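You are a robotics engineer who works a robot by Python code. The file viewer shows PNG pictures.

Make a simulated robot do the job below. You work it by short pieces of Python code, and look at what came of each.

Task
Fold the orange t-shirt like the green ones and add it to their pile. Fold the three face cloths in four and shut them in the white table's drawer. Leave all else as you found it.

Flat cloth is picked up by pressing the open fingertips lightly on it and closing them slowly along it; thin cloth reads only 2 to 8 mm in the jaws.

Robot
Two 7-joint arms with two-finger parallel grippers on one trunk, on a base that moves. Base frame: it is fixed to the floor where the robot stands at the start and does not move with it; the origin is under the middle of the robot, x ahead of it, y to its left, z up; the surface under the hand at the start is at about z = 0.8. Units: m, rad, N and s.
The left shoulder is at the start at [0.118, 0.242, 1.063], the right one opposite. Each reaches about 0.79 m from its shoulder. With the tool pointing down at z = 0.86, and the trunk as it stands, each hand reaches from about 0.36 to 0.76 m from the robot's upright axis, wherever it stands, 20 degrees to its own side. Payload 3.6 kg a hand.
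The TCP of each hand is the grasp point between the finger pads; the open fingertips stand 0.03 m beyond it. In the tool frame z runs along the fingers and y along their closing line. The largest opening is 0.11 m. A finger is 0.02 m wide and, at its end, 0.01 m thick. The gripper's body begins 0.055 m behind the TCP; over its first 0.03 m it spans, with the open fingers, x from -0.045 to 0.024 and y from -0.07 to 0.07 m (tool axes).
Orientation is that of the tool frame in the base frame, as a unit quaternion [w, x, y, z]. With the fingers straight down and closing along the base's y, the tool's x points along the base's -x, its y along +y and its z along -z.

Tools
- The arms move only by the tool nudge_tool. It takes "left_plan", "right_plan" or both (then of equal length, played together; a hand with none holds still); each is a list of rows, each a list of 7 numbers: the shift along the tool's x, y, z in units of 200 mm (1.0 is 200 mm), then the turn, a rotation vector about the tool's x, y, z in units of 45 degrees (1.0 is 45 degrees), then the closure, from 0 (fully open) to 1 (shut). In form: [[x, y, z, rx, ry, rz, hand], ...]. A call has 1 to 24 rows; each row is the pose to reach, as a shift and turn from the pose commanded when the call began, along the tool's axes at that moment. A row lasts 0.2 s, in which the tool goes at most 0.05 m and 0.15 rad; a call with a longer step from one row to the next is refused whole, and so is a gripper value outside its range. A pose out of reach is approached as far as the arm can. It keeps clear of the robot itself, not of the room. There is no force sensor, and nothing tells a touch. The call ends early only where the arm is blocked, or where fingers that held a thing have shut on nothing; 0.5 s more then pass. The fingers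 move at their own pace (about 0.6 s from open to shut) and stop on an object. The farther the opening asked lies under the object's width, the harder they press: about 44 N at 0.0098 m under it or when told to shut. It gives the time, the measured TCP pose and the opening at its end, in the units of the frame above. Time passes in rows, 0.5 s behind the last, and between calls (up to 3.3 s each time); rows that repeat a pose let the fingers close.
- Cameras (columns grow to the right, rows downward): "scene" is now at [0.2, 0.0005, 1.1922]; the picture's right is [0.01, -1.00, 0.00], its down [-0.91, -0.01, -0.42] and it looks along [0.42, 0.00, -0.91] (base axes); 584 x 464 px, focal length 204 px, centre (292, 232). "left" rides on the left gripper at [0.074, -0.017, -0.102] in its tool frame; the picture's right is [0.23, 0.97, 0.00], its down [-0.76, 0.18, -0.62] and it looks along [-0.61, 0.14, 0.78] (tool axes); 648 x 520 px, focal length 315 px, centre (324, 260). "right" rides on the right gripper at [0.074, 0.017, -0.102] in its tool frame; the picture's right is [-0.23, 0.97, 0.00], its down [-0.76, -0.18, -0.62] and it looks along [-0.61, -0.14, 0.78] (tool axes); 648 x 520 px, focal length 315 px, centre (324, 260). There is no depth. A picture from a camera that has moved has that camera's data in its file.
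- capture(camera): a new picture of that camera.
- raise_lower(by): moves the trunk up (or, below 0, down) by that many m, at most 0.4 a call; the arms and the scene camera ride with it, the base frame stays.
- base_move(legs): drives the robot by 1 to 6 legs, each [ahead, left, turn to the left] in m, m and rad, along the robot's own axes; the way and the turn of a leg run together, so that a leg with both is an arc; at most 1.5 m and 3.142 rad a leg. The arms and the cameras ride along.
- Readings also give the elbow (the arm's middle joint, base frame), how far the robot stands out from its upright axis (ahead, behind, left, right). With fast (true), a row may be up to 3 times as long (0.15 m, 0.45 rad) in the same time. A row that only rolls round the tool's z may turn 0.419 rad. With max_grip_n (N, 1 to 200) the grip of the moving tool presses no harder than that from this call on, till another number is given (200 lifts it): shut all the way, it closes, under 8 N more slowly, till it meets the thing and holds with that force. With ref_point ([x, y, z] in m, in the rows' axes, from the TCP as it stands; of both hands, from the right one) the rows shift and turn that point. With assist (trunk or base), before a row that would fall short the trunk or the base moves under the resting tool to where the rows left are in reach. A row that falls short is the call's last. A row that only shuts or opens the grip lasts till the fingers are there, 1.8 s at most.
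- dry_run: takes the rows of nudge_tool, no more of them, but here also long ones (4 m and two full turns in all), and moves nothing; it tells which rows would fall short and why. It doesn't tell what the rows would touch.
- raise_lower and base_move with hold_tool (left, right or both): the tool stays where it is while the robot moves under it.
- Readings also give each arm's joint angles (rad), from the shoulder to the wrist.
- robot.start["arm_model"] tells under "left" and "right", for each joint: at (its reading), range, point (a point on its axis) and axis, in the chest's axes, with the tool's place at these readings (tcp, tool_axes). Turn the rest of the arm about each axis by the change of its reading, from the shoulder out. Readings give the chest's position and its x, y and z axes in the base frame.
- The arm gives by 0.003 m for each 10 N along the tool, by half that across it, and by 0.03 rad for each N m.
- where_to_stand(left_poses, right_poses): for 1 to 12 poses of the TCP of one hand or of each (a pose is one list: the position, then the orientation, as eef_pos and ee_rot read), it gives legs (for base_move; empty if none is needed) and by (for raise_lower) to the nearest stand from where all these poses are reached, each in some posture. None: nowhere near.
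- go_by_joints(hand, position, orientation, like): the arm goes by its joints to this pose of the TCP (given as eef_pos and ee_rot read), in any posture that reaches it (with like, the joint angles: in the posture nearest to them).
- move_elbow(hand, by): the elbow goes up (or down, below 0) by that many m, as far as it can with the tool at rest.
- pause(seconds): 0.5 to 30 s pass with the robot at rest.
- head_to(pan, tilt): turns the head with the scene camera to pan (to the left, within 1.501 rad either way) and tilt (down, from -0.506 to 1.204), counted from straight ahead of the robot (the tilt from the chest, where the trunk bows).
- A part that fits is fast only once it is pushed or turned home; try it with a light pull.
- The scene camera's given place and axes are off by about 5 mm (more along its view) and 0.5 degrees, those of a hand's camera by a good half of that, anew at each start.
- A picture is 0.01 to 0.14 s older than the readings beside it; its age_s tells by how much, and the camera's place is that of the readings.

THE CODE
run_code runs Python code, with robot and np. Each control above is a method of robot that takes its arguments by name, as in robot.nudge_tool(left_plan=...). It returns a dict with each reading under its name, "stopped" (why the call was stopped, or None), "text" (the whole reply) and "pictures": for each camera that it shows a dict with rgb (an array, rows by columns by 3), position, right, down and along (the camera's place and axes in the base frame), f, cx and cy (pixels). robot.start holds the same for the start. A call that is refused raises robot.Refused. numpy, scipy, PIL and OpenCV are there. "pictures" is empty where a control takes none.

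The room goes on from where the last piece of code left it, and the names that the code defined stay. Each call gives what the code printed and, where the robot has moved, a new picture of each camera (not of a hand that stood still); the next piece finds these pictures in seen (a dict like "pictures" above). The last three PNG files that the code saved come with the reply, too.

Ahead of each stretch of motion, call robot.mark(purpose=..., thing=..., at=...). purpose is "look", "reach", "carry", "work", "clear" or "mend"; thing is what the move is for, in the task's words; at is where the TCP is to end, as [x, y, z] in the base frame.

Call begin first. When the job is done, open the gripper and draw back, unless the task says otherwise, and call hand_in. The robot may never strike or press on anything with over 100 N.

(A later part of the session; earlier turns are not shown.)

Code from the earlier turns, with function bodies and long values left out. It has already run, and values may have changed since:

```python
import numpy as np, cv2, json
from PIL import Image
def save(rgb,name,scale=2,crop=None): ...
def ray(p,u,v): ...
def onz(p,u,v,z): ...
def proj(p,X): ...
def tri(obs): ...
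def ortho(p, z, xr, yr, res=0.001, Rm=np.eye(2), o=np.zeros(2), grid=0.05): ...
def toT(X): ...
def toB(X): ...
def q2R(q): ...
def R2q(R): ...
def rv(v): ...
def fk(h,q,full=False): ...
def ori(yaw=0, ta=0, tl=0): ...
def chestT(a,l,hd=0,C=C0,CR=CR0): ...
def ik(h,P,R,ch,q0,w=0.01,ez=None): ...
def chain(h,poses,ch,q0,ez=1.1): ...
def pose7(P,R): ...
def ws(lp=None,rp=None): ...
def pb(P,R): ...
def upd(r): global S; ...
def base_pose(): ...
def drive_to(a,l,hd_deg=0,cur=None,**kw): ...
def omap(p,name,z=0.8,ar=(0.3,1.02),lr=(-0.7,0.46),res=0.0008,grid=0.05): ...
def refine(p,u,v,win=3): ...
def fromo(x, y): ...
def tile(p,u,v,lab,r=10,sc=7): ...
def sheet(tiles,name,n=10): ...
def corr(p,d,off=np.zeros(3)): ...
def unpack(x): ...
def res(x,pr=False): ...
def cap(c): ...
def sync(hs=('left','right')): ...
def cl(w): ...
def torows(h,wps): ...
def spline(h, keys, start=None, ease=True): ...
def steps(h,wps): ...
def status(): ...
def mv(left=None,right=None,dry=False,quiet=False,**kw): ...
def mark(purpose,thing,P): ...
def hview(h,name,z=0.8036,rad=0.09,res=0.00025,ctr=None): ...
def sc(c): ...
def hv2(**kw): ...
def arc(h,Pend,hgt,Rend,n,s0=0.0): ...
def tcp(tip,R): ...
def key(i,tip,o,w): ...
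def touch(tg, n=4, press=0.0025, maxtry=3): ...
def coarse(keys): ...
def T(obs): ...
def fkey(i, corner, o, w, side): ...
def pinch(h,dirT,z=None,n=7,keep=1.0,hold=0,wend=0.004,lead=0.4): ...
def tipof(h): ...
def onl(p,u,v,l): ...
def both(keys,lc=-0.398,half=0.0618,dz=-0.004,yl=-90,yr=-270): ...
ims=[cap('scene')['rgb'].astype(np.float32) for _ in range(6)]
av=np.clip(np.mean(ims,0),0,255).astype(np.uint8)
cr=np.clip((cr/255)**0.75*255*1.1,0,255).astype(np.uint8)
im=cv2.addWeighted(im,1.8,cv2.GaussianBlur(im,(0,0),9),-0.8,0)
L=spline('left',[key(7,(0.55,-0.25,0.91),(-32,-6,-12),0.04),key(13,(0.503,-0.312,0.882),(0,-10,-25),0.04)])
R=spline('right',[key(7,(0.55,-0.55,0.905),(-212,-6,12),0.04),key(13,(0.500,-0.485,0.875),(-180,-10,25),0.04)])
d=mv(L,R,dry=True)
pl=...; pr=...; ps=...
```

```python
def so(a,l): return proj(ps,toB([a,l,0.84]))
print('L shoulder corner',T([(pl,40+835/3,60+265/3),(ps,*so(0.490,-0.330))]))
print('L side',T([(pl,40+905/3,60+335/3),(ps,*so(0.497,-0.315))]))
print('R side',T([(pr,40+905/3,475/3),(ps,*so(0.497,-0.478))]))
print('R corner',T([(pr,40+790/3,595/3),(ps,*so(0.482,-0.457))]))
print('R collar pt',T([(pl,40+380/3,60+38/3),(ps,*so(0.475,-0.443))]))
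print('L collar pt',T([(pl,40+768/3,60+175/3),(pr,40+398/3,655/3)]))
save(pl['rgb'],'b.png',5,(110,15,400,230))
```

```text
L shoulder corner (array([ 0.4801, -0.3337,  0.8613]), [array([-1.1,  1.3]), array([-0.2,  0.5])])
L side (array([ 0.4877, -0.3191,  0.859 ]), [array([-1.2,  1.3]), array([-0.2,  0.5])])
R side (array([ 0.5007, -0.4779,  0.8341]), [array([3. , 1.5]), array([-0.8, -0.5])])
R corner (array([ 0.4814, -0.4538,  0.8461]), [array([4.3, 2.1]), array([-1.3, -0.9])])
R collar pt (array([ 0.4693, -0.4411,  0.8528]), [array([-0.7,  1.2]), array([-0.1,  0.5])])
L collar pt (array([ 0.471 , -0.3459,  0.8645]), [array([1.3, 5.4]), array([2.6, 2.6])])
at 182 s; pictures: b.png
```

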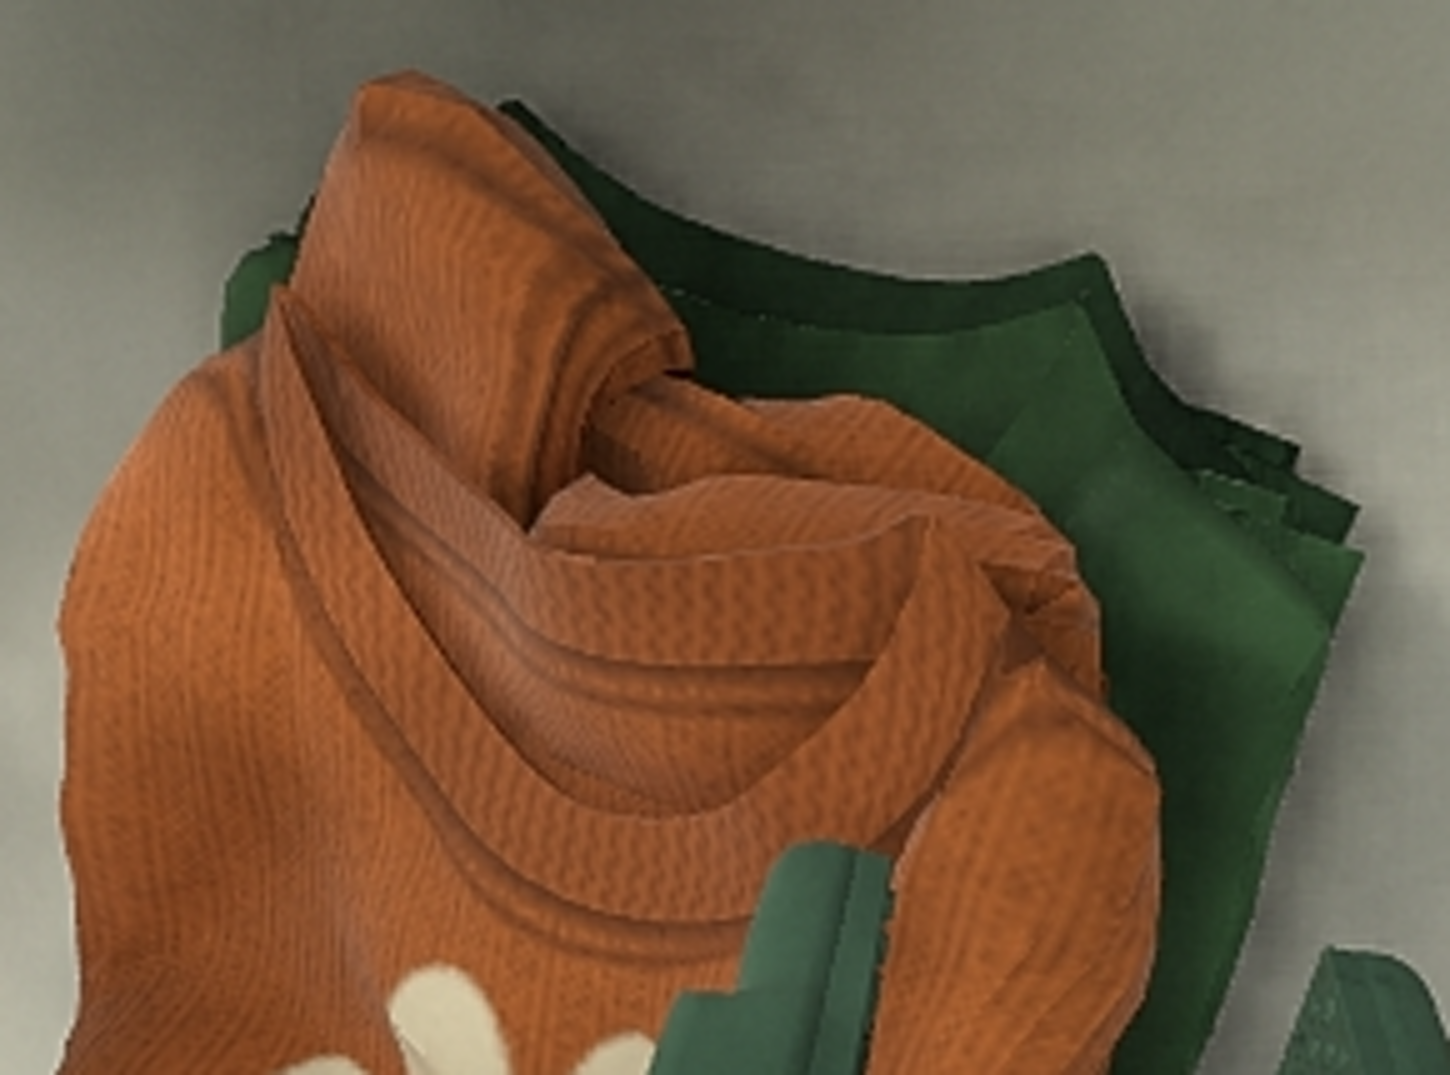

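```python
oL,oR=ori(0,-6,-25),ori(-180,-6,25)
L=spline('left',[key(5,(0.498,-0.324,0.848),oL,0.04),key(7,(0.498,-0.329,0.850),oL,0.02),key(9,(0.498,-0.333,0.851),oL,0.0),key(10,(0.498,-0.333,0.851),oL,0.0)])
R=spline('right',[key(5,(0.503,-0.469,0.832),oR,0.04),key(7,(0.503,-0.464,0.834),oR,0.02),key(9,(0.503,-0.460,0.835),oR,0.0),key(10,(0.503,-0.460,0.835),oR,0.0)])
d=mv(L,R,dry=True)
if 'every row is in reach' in d['text']:
    r=mv(L,R)
    ps,pl,pr=cap('scene'),cap('left'),cap('right')
    save(pl['rgb'],'b.png',3,(40,0,440,330));save(pr['rgb'],'c.png',3,(40,0,440,330));save(ps['rgb'],'a.png',9,(235,195,345,320))
```

```text
left 10 max step [0.01  0.014]
right 10 max step [0.012 0.014]
every row is in reach
left P [ 0.5008 -0.3205  0.8779] dev mm [-0.3 -0.1 -0.1] rot dev [-0.1  0.1 -0. ] w 0.0036 q [1.719, 0.775, -1.48, 2.33, 2.03, -1.419, 1.937] elb [0.48 0.05 1.03]
right P [ 0.5058 -0.473   0.8618] dev mm [-0.2 -0.3 -0.2] rot dev [ 0.2  0.2 -0.1] w 0.0036 q [1.496, 0.784, -1.297, 2.316, -2.065, 1.578, 1.014] elb [ 0.47 -0.83  0.99]
t 184.3 stopped None chest [ 0.2243 -0.3922  1.0674]
at 184 s; pictures: scene, right, left, b.png, c.png, a.png
```

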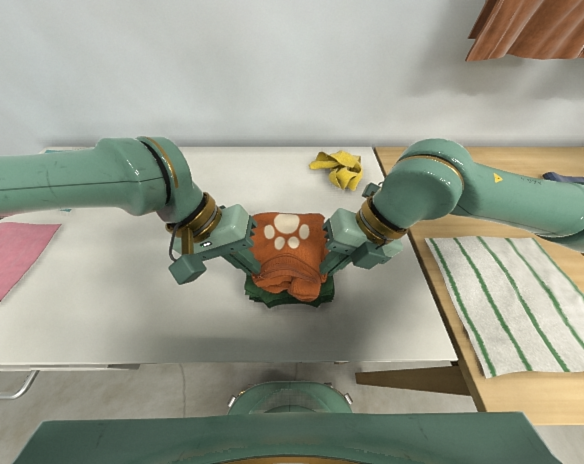

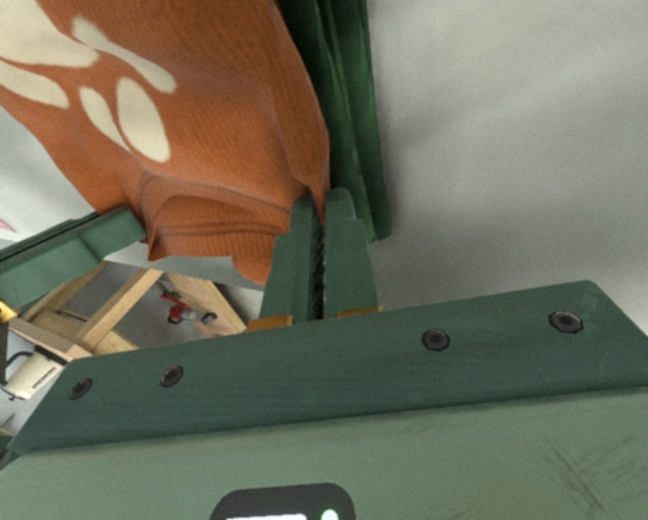

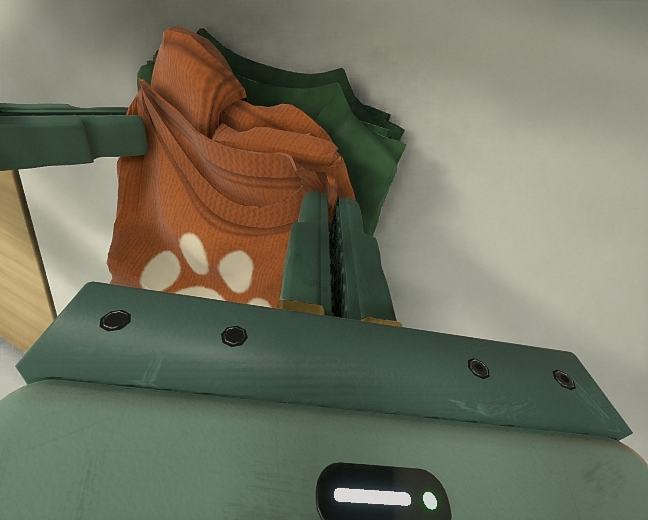

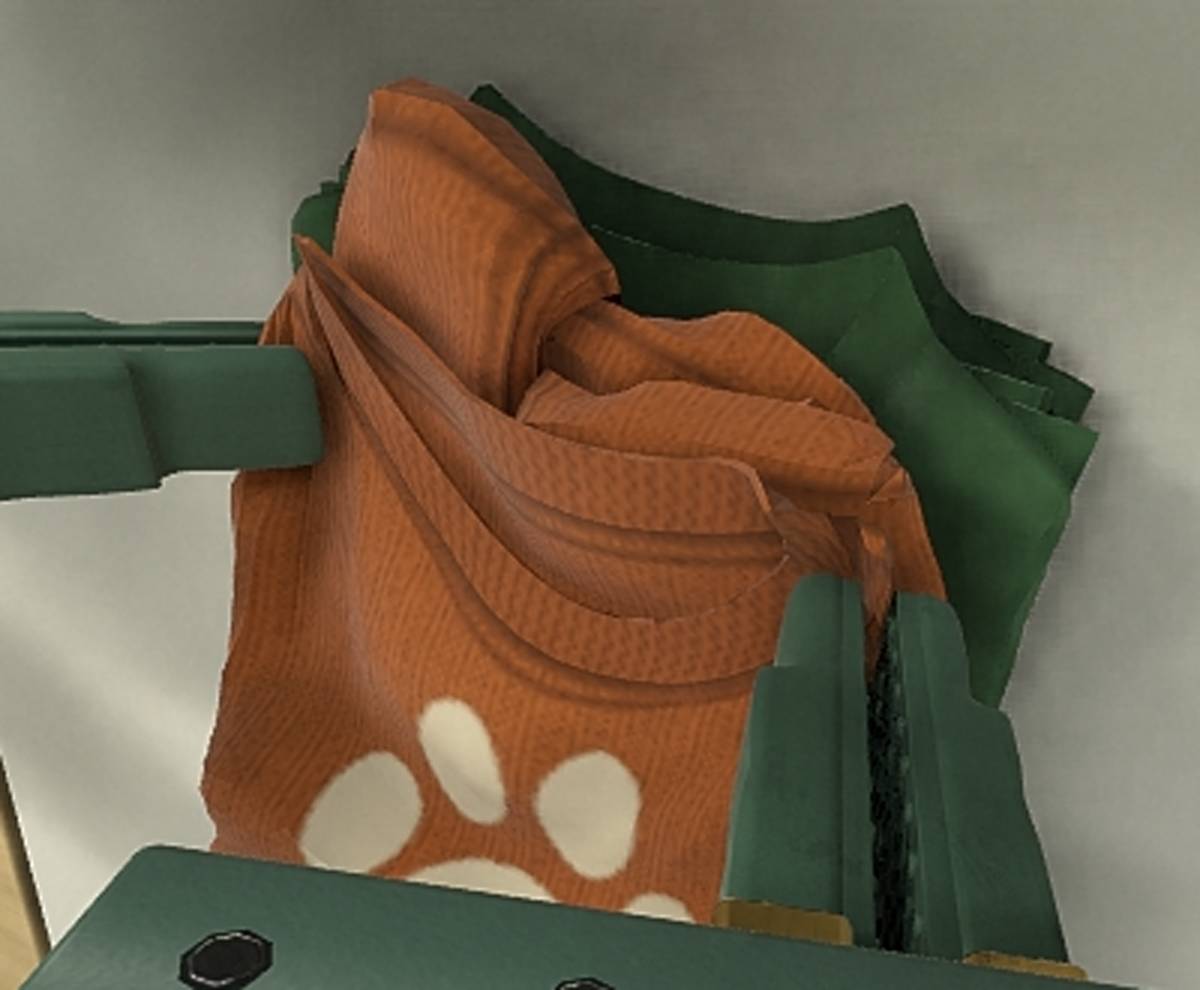

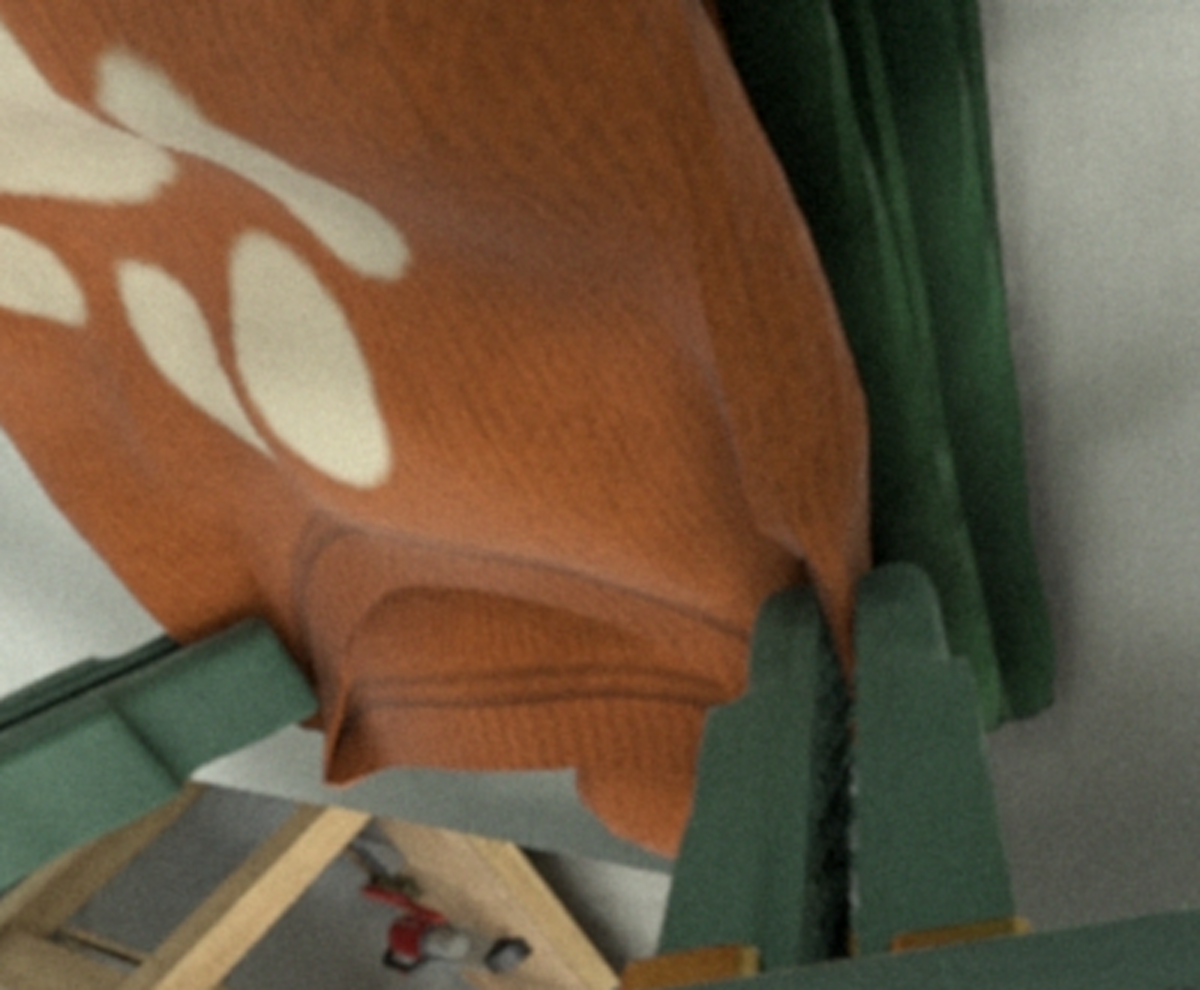

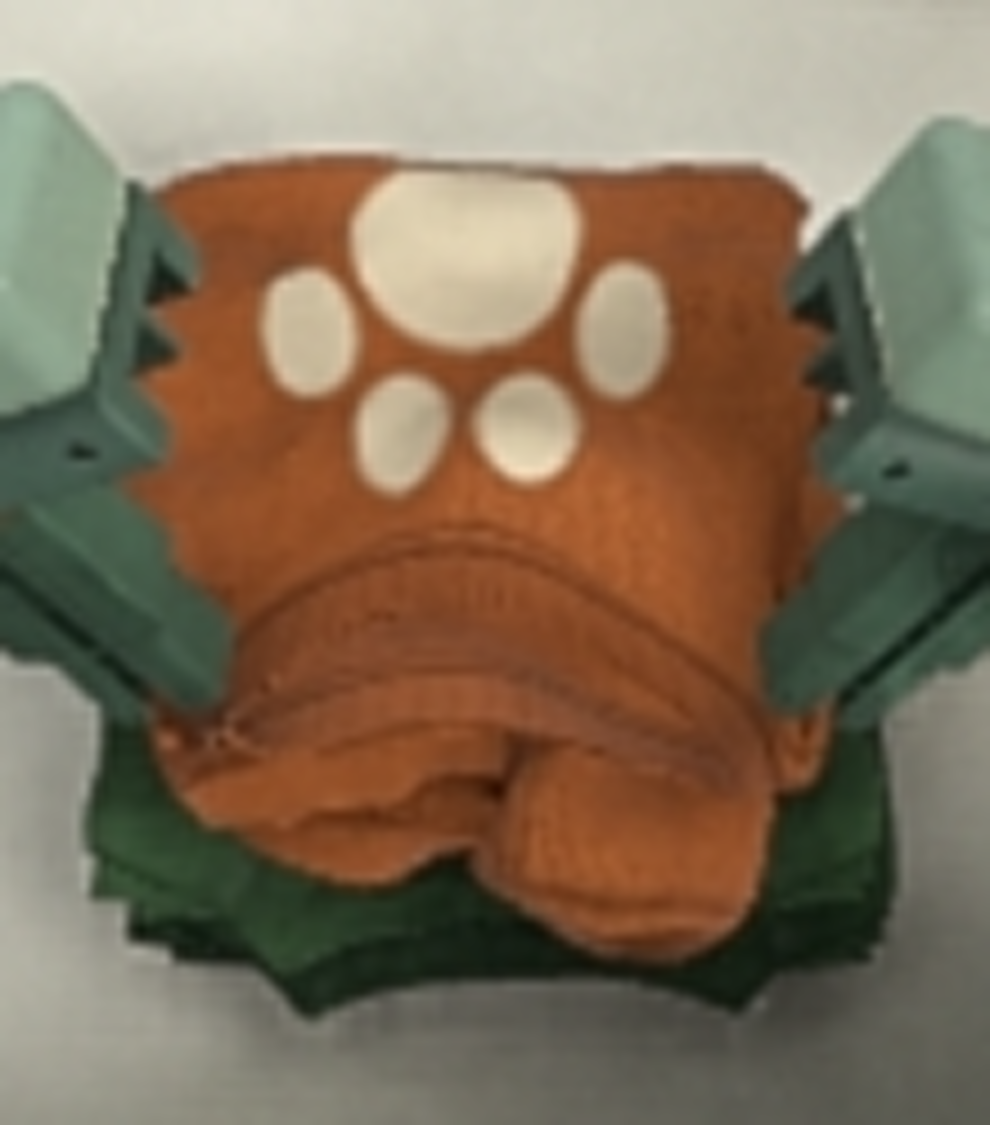

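```python
L=spline('left',[key(4,(0.512,-0.334,0.895),(0,-8,-25),0),key(8,(0.552,-0.335,0.945),(0,-12,-25),0)])
R=spline('right',[key(4,(0.515,-0.459,0.885),(-180,-8,25),0),key(8,(0.555,-0.458,0.941),(-180,-12,25),0)])
d=mv(L,R,dry=True)
if 'every row is in reach' in d['text']:
    r=mv(L,R)
    ps,pl,pr=cap('scene'),cap('left'),cap('right')
    save(pl['rgb'],'b.png',3,(40,0,440,330));save(ps['rgb'],'a.png',9,(235,195,345,320))
```

```text
left 8 max step [0.02  0.017]
right 8 max step [0.021 0.017]
every row is in reach
left P [ 0.5581 -0.3232  0.9722] dev mm [ 0.1 -0.8  0.6] rot dev [ 0.1  0.  -0.2] w 0.0036 q [1.936, 0.688, -1.412, 2.002, 2.517, -1.628, 1.808] elb [0.5  0.02 1.09]
right P [ 0.5607 -0.4708  0.9684] dev mm [-0.4 -0.2  0.8] rot dev [-0.1 -0.  -0.1] w 0.0036 q [1.744, 0.674, -1.192, 2.004, -1.787, 1.826, 0.791] elb [ 0.5  -0.81  1.04]
t 186.4 stopped None chest [ 0.2245 -0.3924  1.0674]
at 187 s; pictures: scene, right, left, b.png, a.png
```

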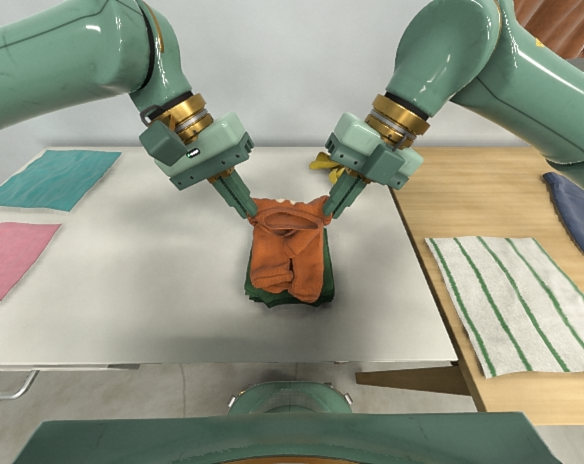

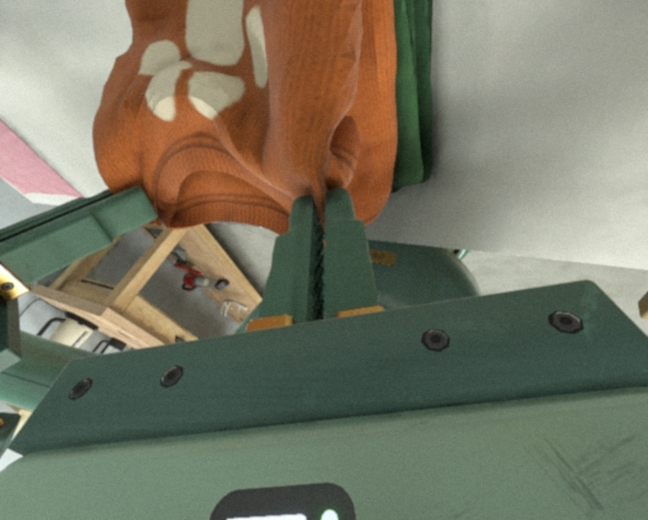

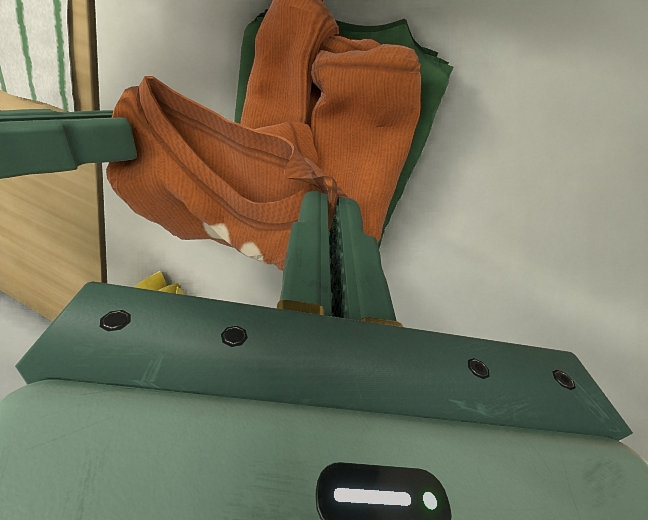

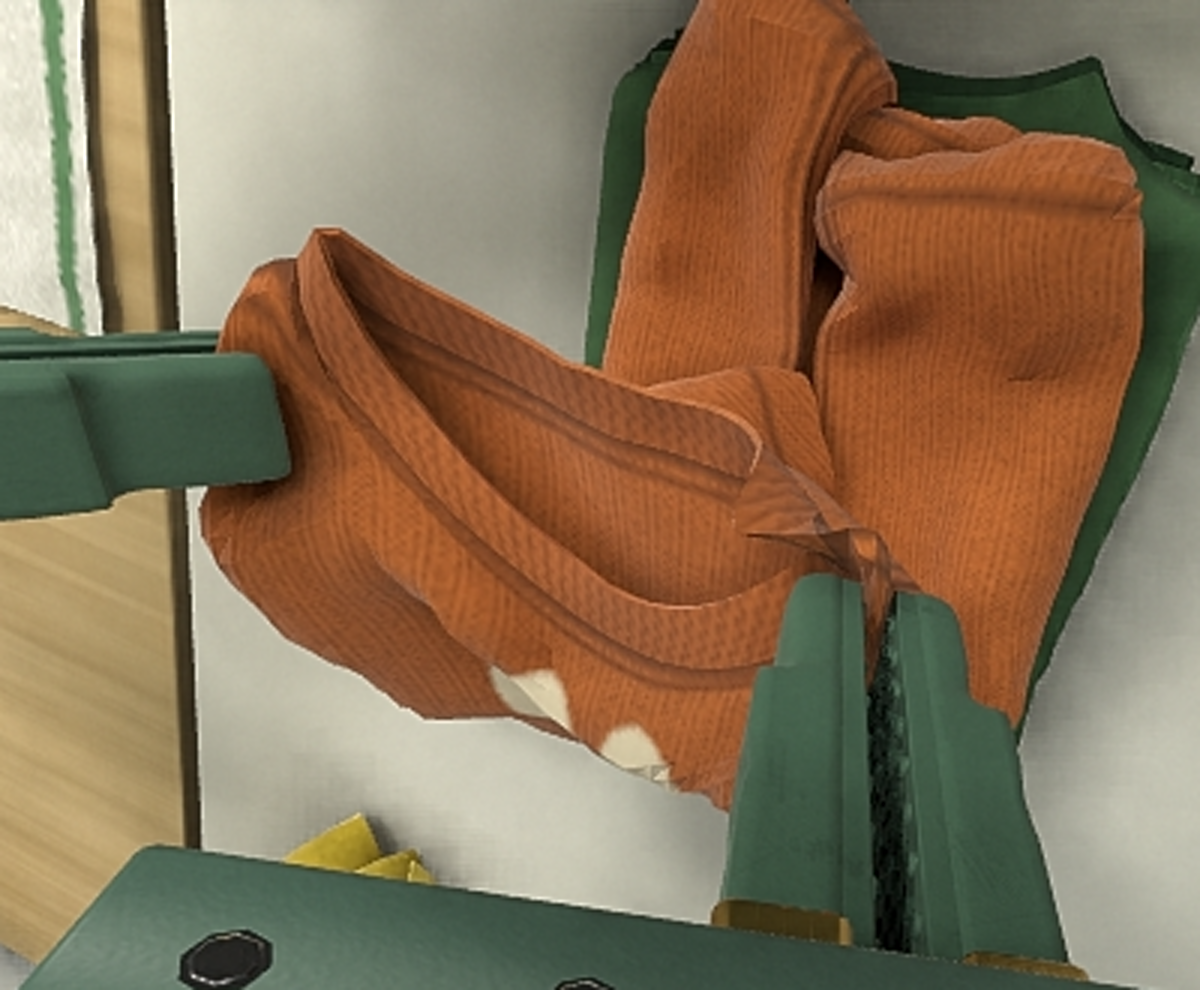

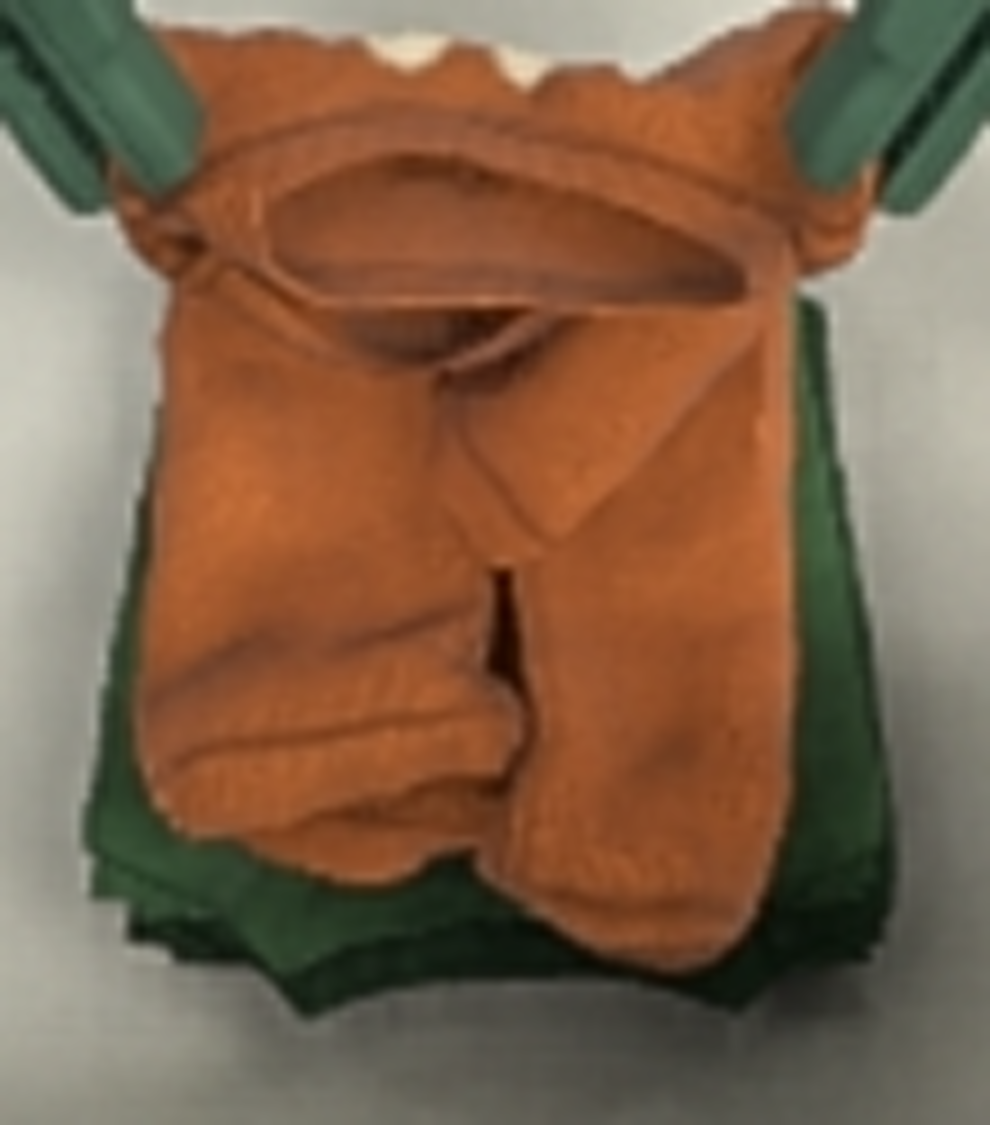

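```python
L=spline('left',[key(4,(0.505,-0.334,0.925),(0,-10,-25),0),key(8,(0.474,-0.333,0.885),(0,-10,-25),0),key(12,(0.467,-0.332,0.850),(0,-10,-25),0)])
R=spline('right',[key(4,(0.508,-0.459,0.921),(-180,-10,25),0),key(8,(0.477,-0.459,0.879),(-180,-10,25),0),key(12,(0.470,-0.459,0.839),(-180,-10,25),0)])
d=mv(L,R,dry=True)
if 'every row is in reach' in d['text']:
    r=mv(L,R)
    ps,pl,pr=cap('scene'),cap('left'),cap('right')
    omap(ps,'o0.png',z=0.84,ar=(0.38,0.72),lr=(-0.56,-0.22),res=0.0004,grid=0.02)
```

```text
left 12 max step [0.016 0.009]
right 12 max step [0.016 0.009]
every row is in reach
left P [ 0.4716 -0.3192  0.8768] dev mm [-0.5  0.2  0.1] rot dev [-0.1  0.2 -0.1] w 0.0036 q [1.716, 0.784, -1.492, 2.389, 2.068, -1.407, 1.97] elb [0.48 0.05 1.03]
right P [ 0.4747 -0.4717  0.8664] dev mm [-0.3 -0.1  0.7] rot dev [ 0.   0.2 -0.2] w 0.0036 q [1.478, 0.78, -1.279, 2.382, -2.025, 1.6, 1.07] elb [ 0.47 -0.83  0.98]
t 189.4 stopped None chest [ 0.2245 -0.3921  1.0671]
at 190 s; pictures: scene, right, left, o0.png
```

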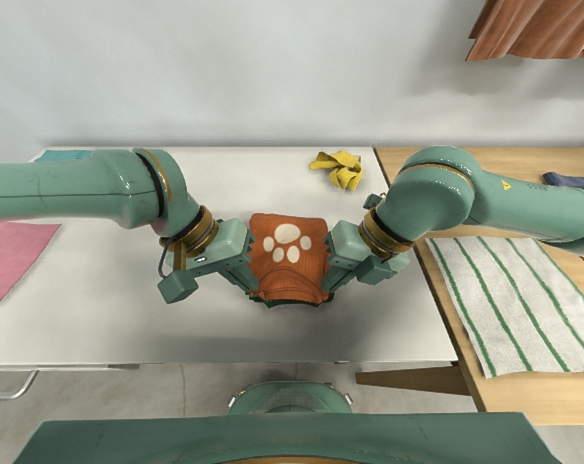

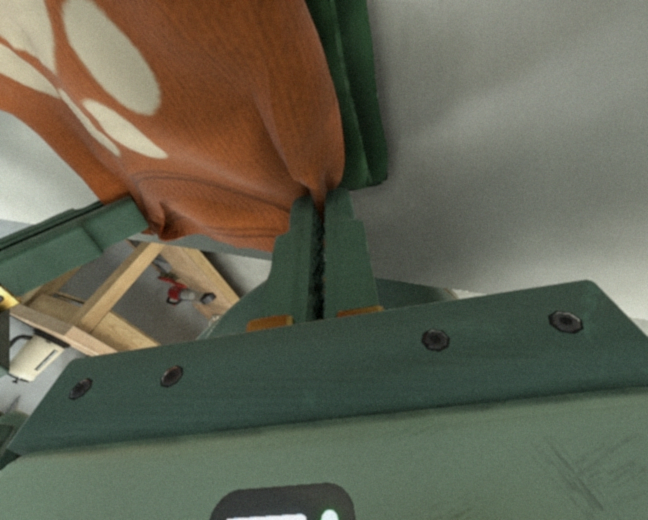

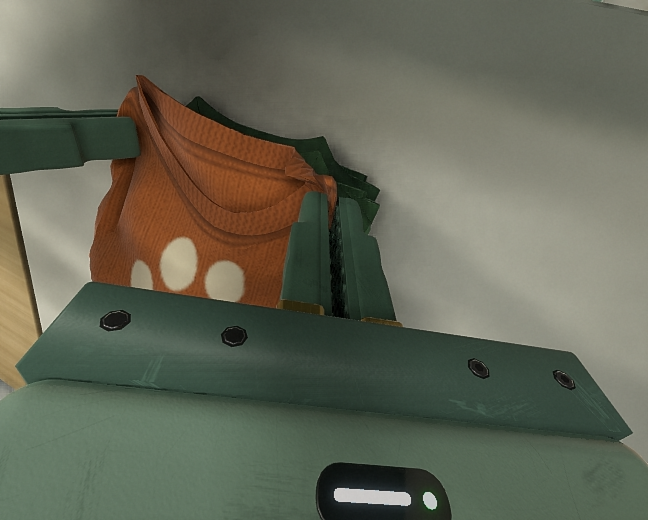

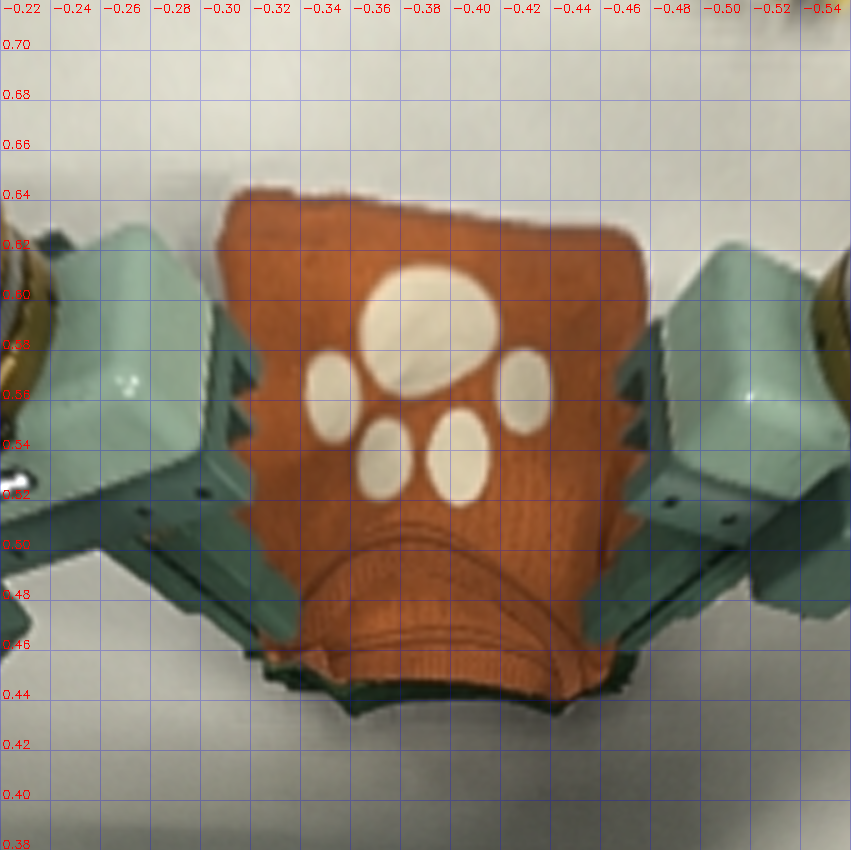

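```python
L=spline('left',[key(3,(0.467,-0.322,0.850),(0,-10,-25),0.024),key(7,(0.475,-0.285,0.885),(0,-10,-25),0.035),key(14,(0.53,-0.19,0.93),(-20,-5,-10),0.035),key(20,(0.55,-0.15,0.94),(-45,0,0),0.035)])
R=spline('right',[key(3,(0.470,-0.469,0.839),(-180,-10,25),0.024),key(7,(0.478,-0.505,0.875),(-180,-10,25),0.035),key(14,(0.62,-0.56,0.93),(-225,-3,10),0.035),key(20,(0.745,-0.555,0.935),(-270,0,0),0.035)])
d=mv(L,R,dry=True)
if 'every row is in reach' in d['text']:
    mark("clear","orange t-shirt",L[6][0])
    r=mv(L[:7],R[:7],quiet=True)
    mark("reach","yellow face cloth",R[-1][0])
    r=mv(L[7:],R[7:])
    ps,pl,pr=cap('scene'),cap('left'),cap('right')
    omap(ps,'o0.png',z=0.84,ar=(0.38,0.72),lr=(-0.56,-0.22),res=0.0004,grid=0.02)
    omap(pr,'o1.png',z=0.82,ar=(0.7,1.0),lr=(-0.68,-0.40),res=0.0003,grid=0.02)
```

```text
left 20 max step [0.019 0.08 ]
right 20 max step [0.027 0.134]
every row is in reach
left P [ 0.5491 -0.1502  0.9698] dev mm [-0.9 -0.2 -0.2] rot dev [ 0.1 -0.2  0.1] w 0.0356 q [2.025, 1.038, -1.412, 2.218, 2.602, -2.197, 1.204] elb [0.42 0.1  1.1 ]
right P [ 0.7451 -0.5554  0.9652] dev mm [ 0.1 -0.4  0.2] rot dev [ 0.1  0.1 -0.3] w 0.0347 q [1.969, 0.456, -1.459, 1.278, -2.285, 2.194, 1.637] elb [ 0.53 -0.75  1.1 ]
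t 198.1 stopped None chest [ 0.2245 -0.3922  1.0671]
at 198 s; pictures: scene, right, left, o0.png, o1.png
```

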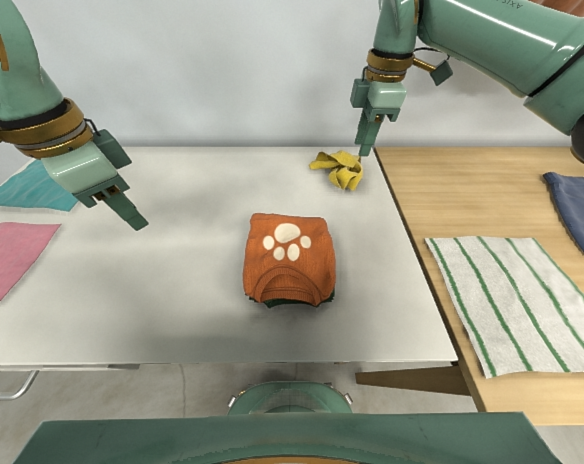

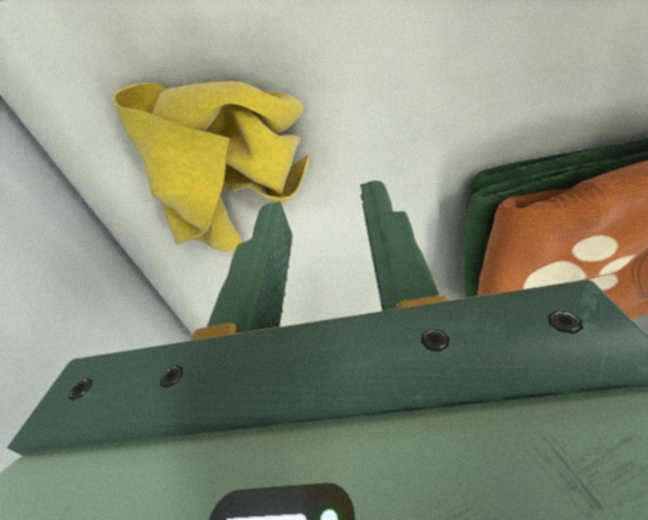

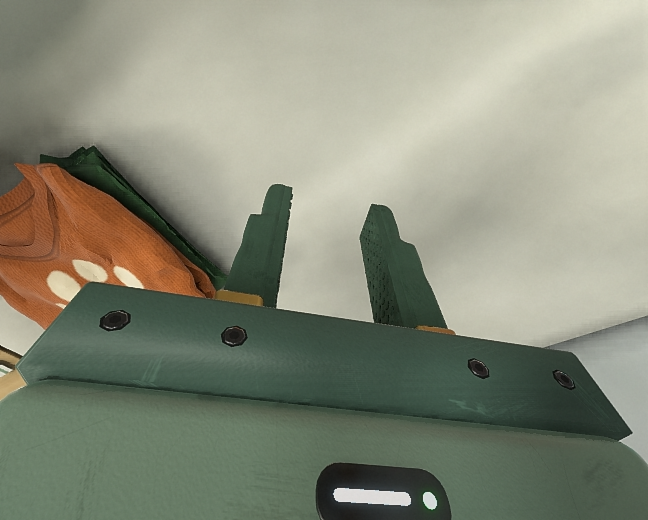

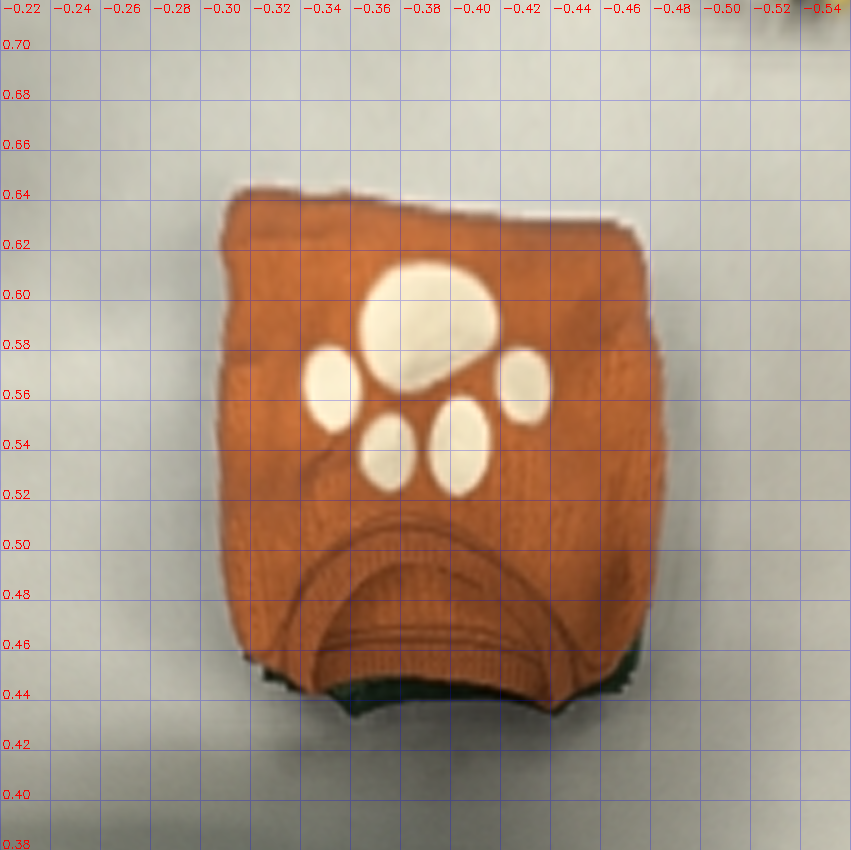

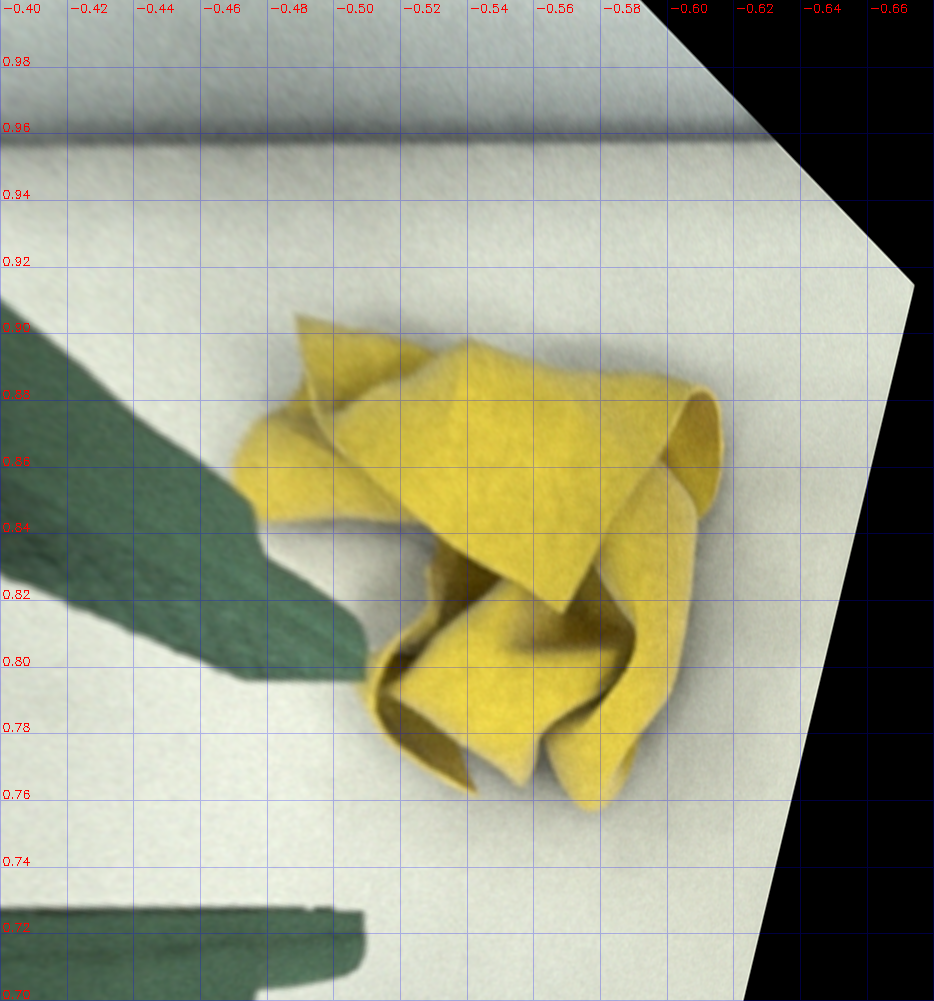

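```python
save(ps['rgb'],'a.png',14,(300,140,375,200));save(pr['rgb'],'c.png',5,(100,65,330,265))
o,d_=ray(pr,229,139)
for z in(0.82,0.83,0.84,0.85,0.86):
    X=onz(pr,229,139,z);print(toT(X),(proj(ps,X)-[300,140])*14)
```

```text
[ 0.8166 -0.5682  0.82  ] [691.3815 442.1205]
[ 0.813  -0.5705  0.83  ] [717.9007 412.911 ]
[ 0.8094 -0.5729  0.84  ] [745.3785 382.6458]
[ 0.8058 -0.5753  0.85  ] [773.8678 351.2665]
[ 0.8022 -0.5777  0.86  ] [803.4254 318.7104]
at 198 s; pictures: a.png, c.png
```

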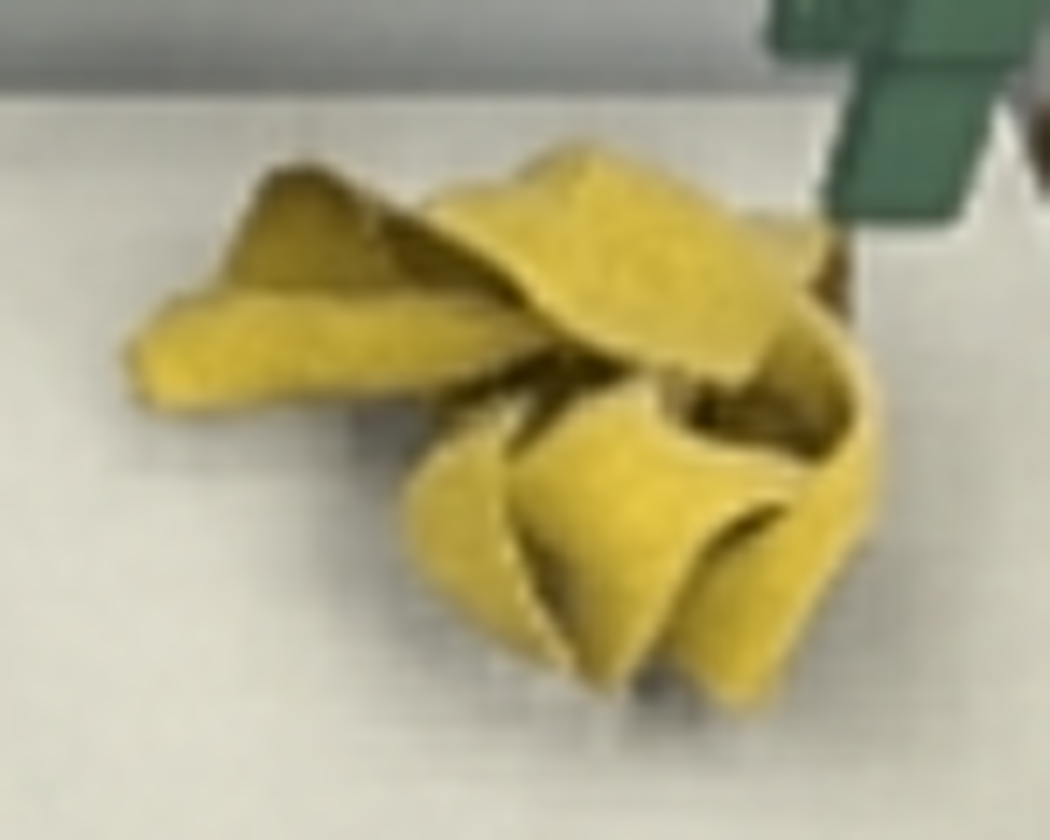

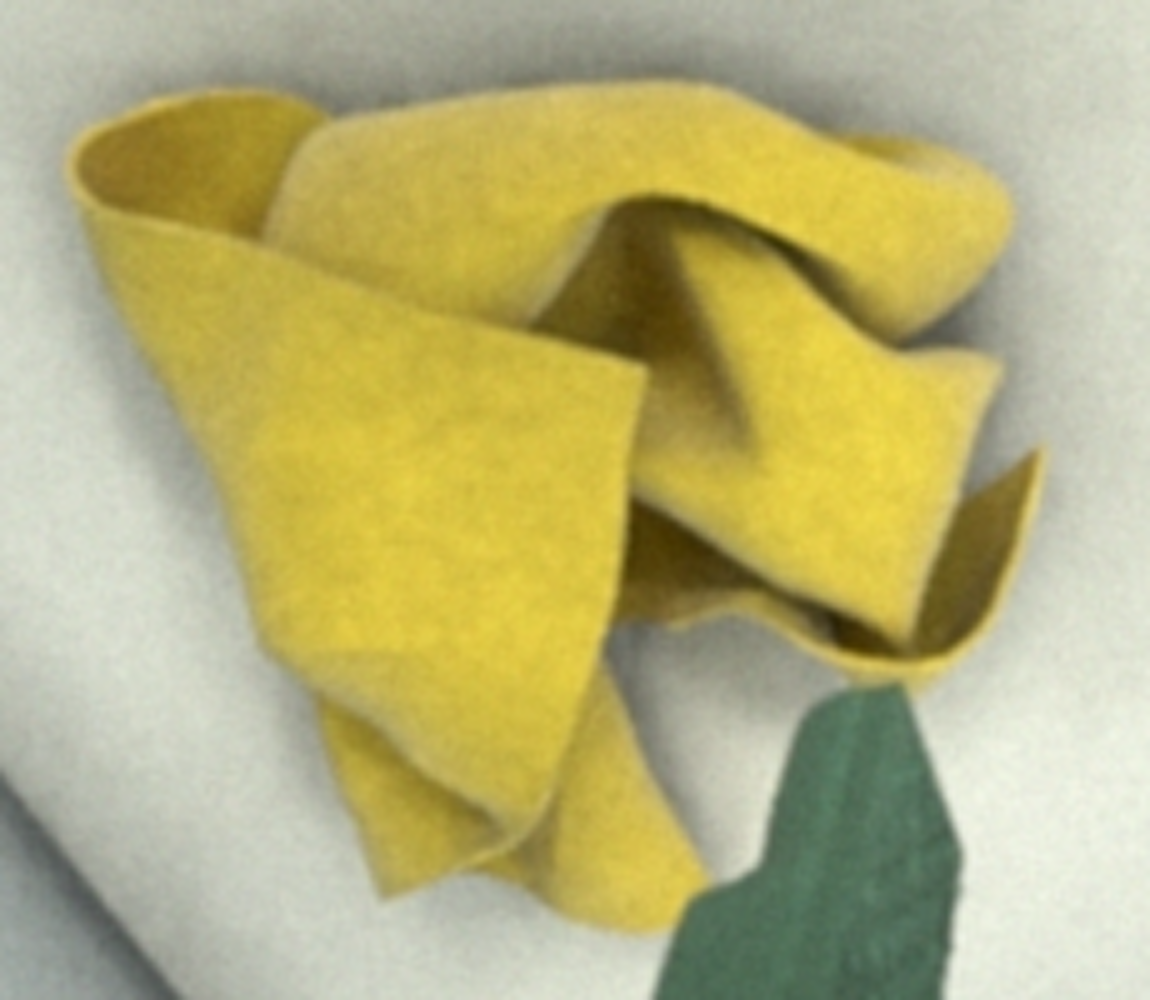

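```python
status()
ps=cap('scene'); pr=cap('right'); pl=cap('left')
save(ps['rgb'],'s.png',2); save(pr['rgb'],'r.png',2)
```

```text
left P [ 0.5491 -0.1502  0.9698] dev mm [-0.9 -0.2 -0.2] rot dev [ 0.1 -0.2  0.1] w 0.0356 q [2.025, 1.038, -1.412, 2.218, 2.602, -2.197, 1.204] elb [0.42 0.1  1.1 ]
right P [ 0.7451 -0.5554  0.9652] dev mm [ 0.1 -0.4  0.2] rot dev [ 0.1  0.1 -0.3] w 0.0347 q [1.969, 0.456, -1.459, 1.278, -2.285, 2.194, 1.637] elb [ 0.53 -0.75  1.1 ]
t 198.1 stopped None chest [ 0.2245 -0.3922  1.0671]
at 198 s; pictures: s.png, r.png
```

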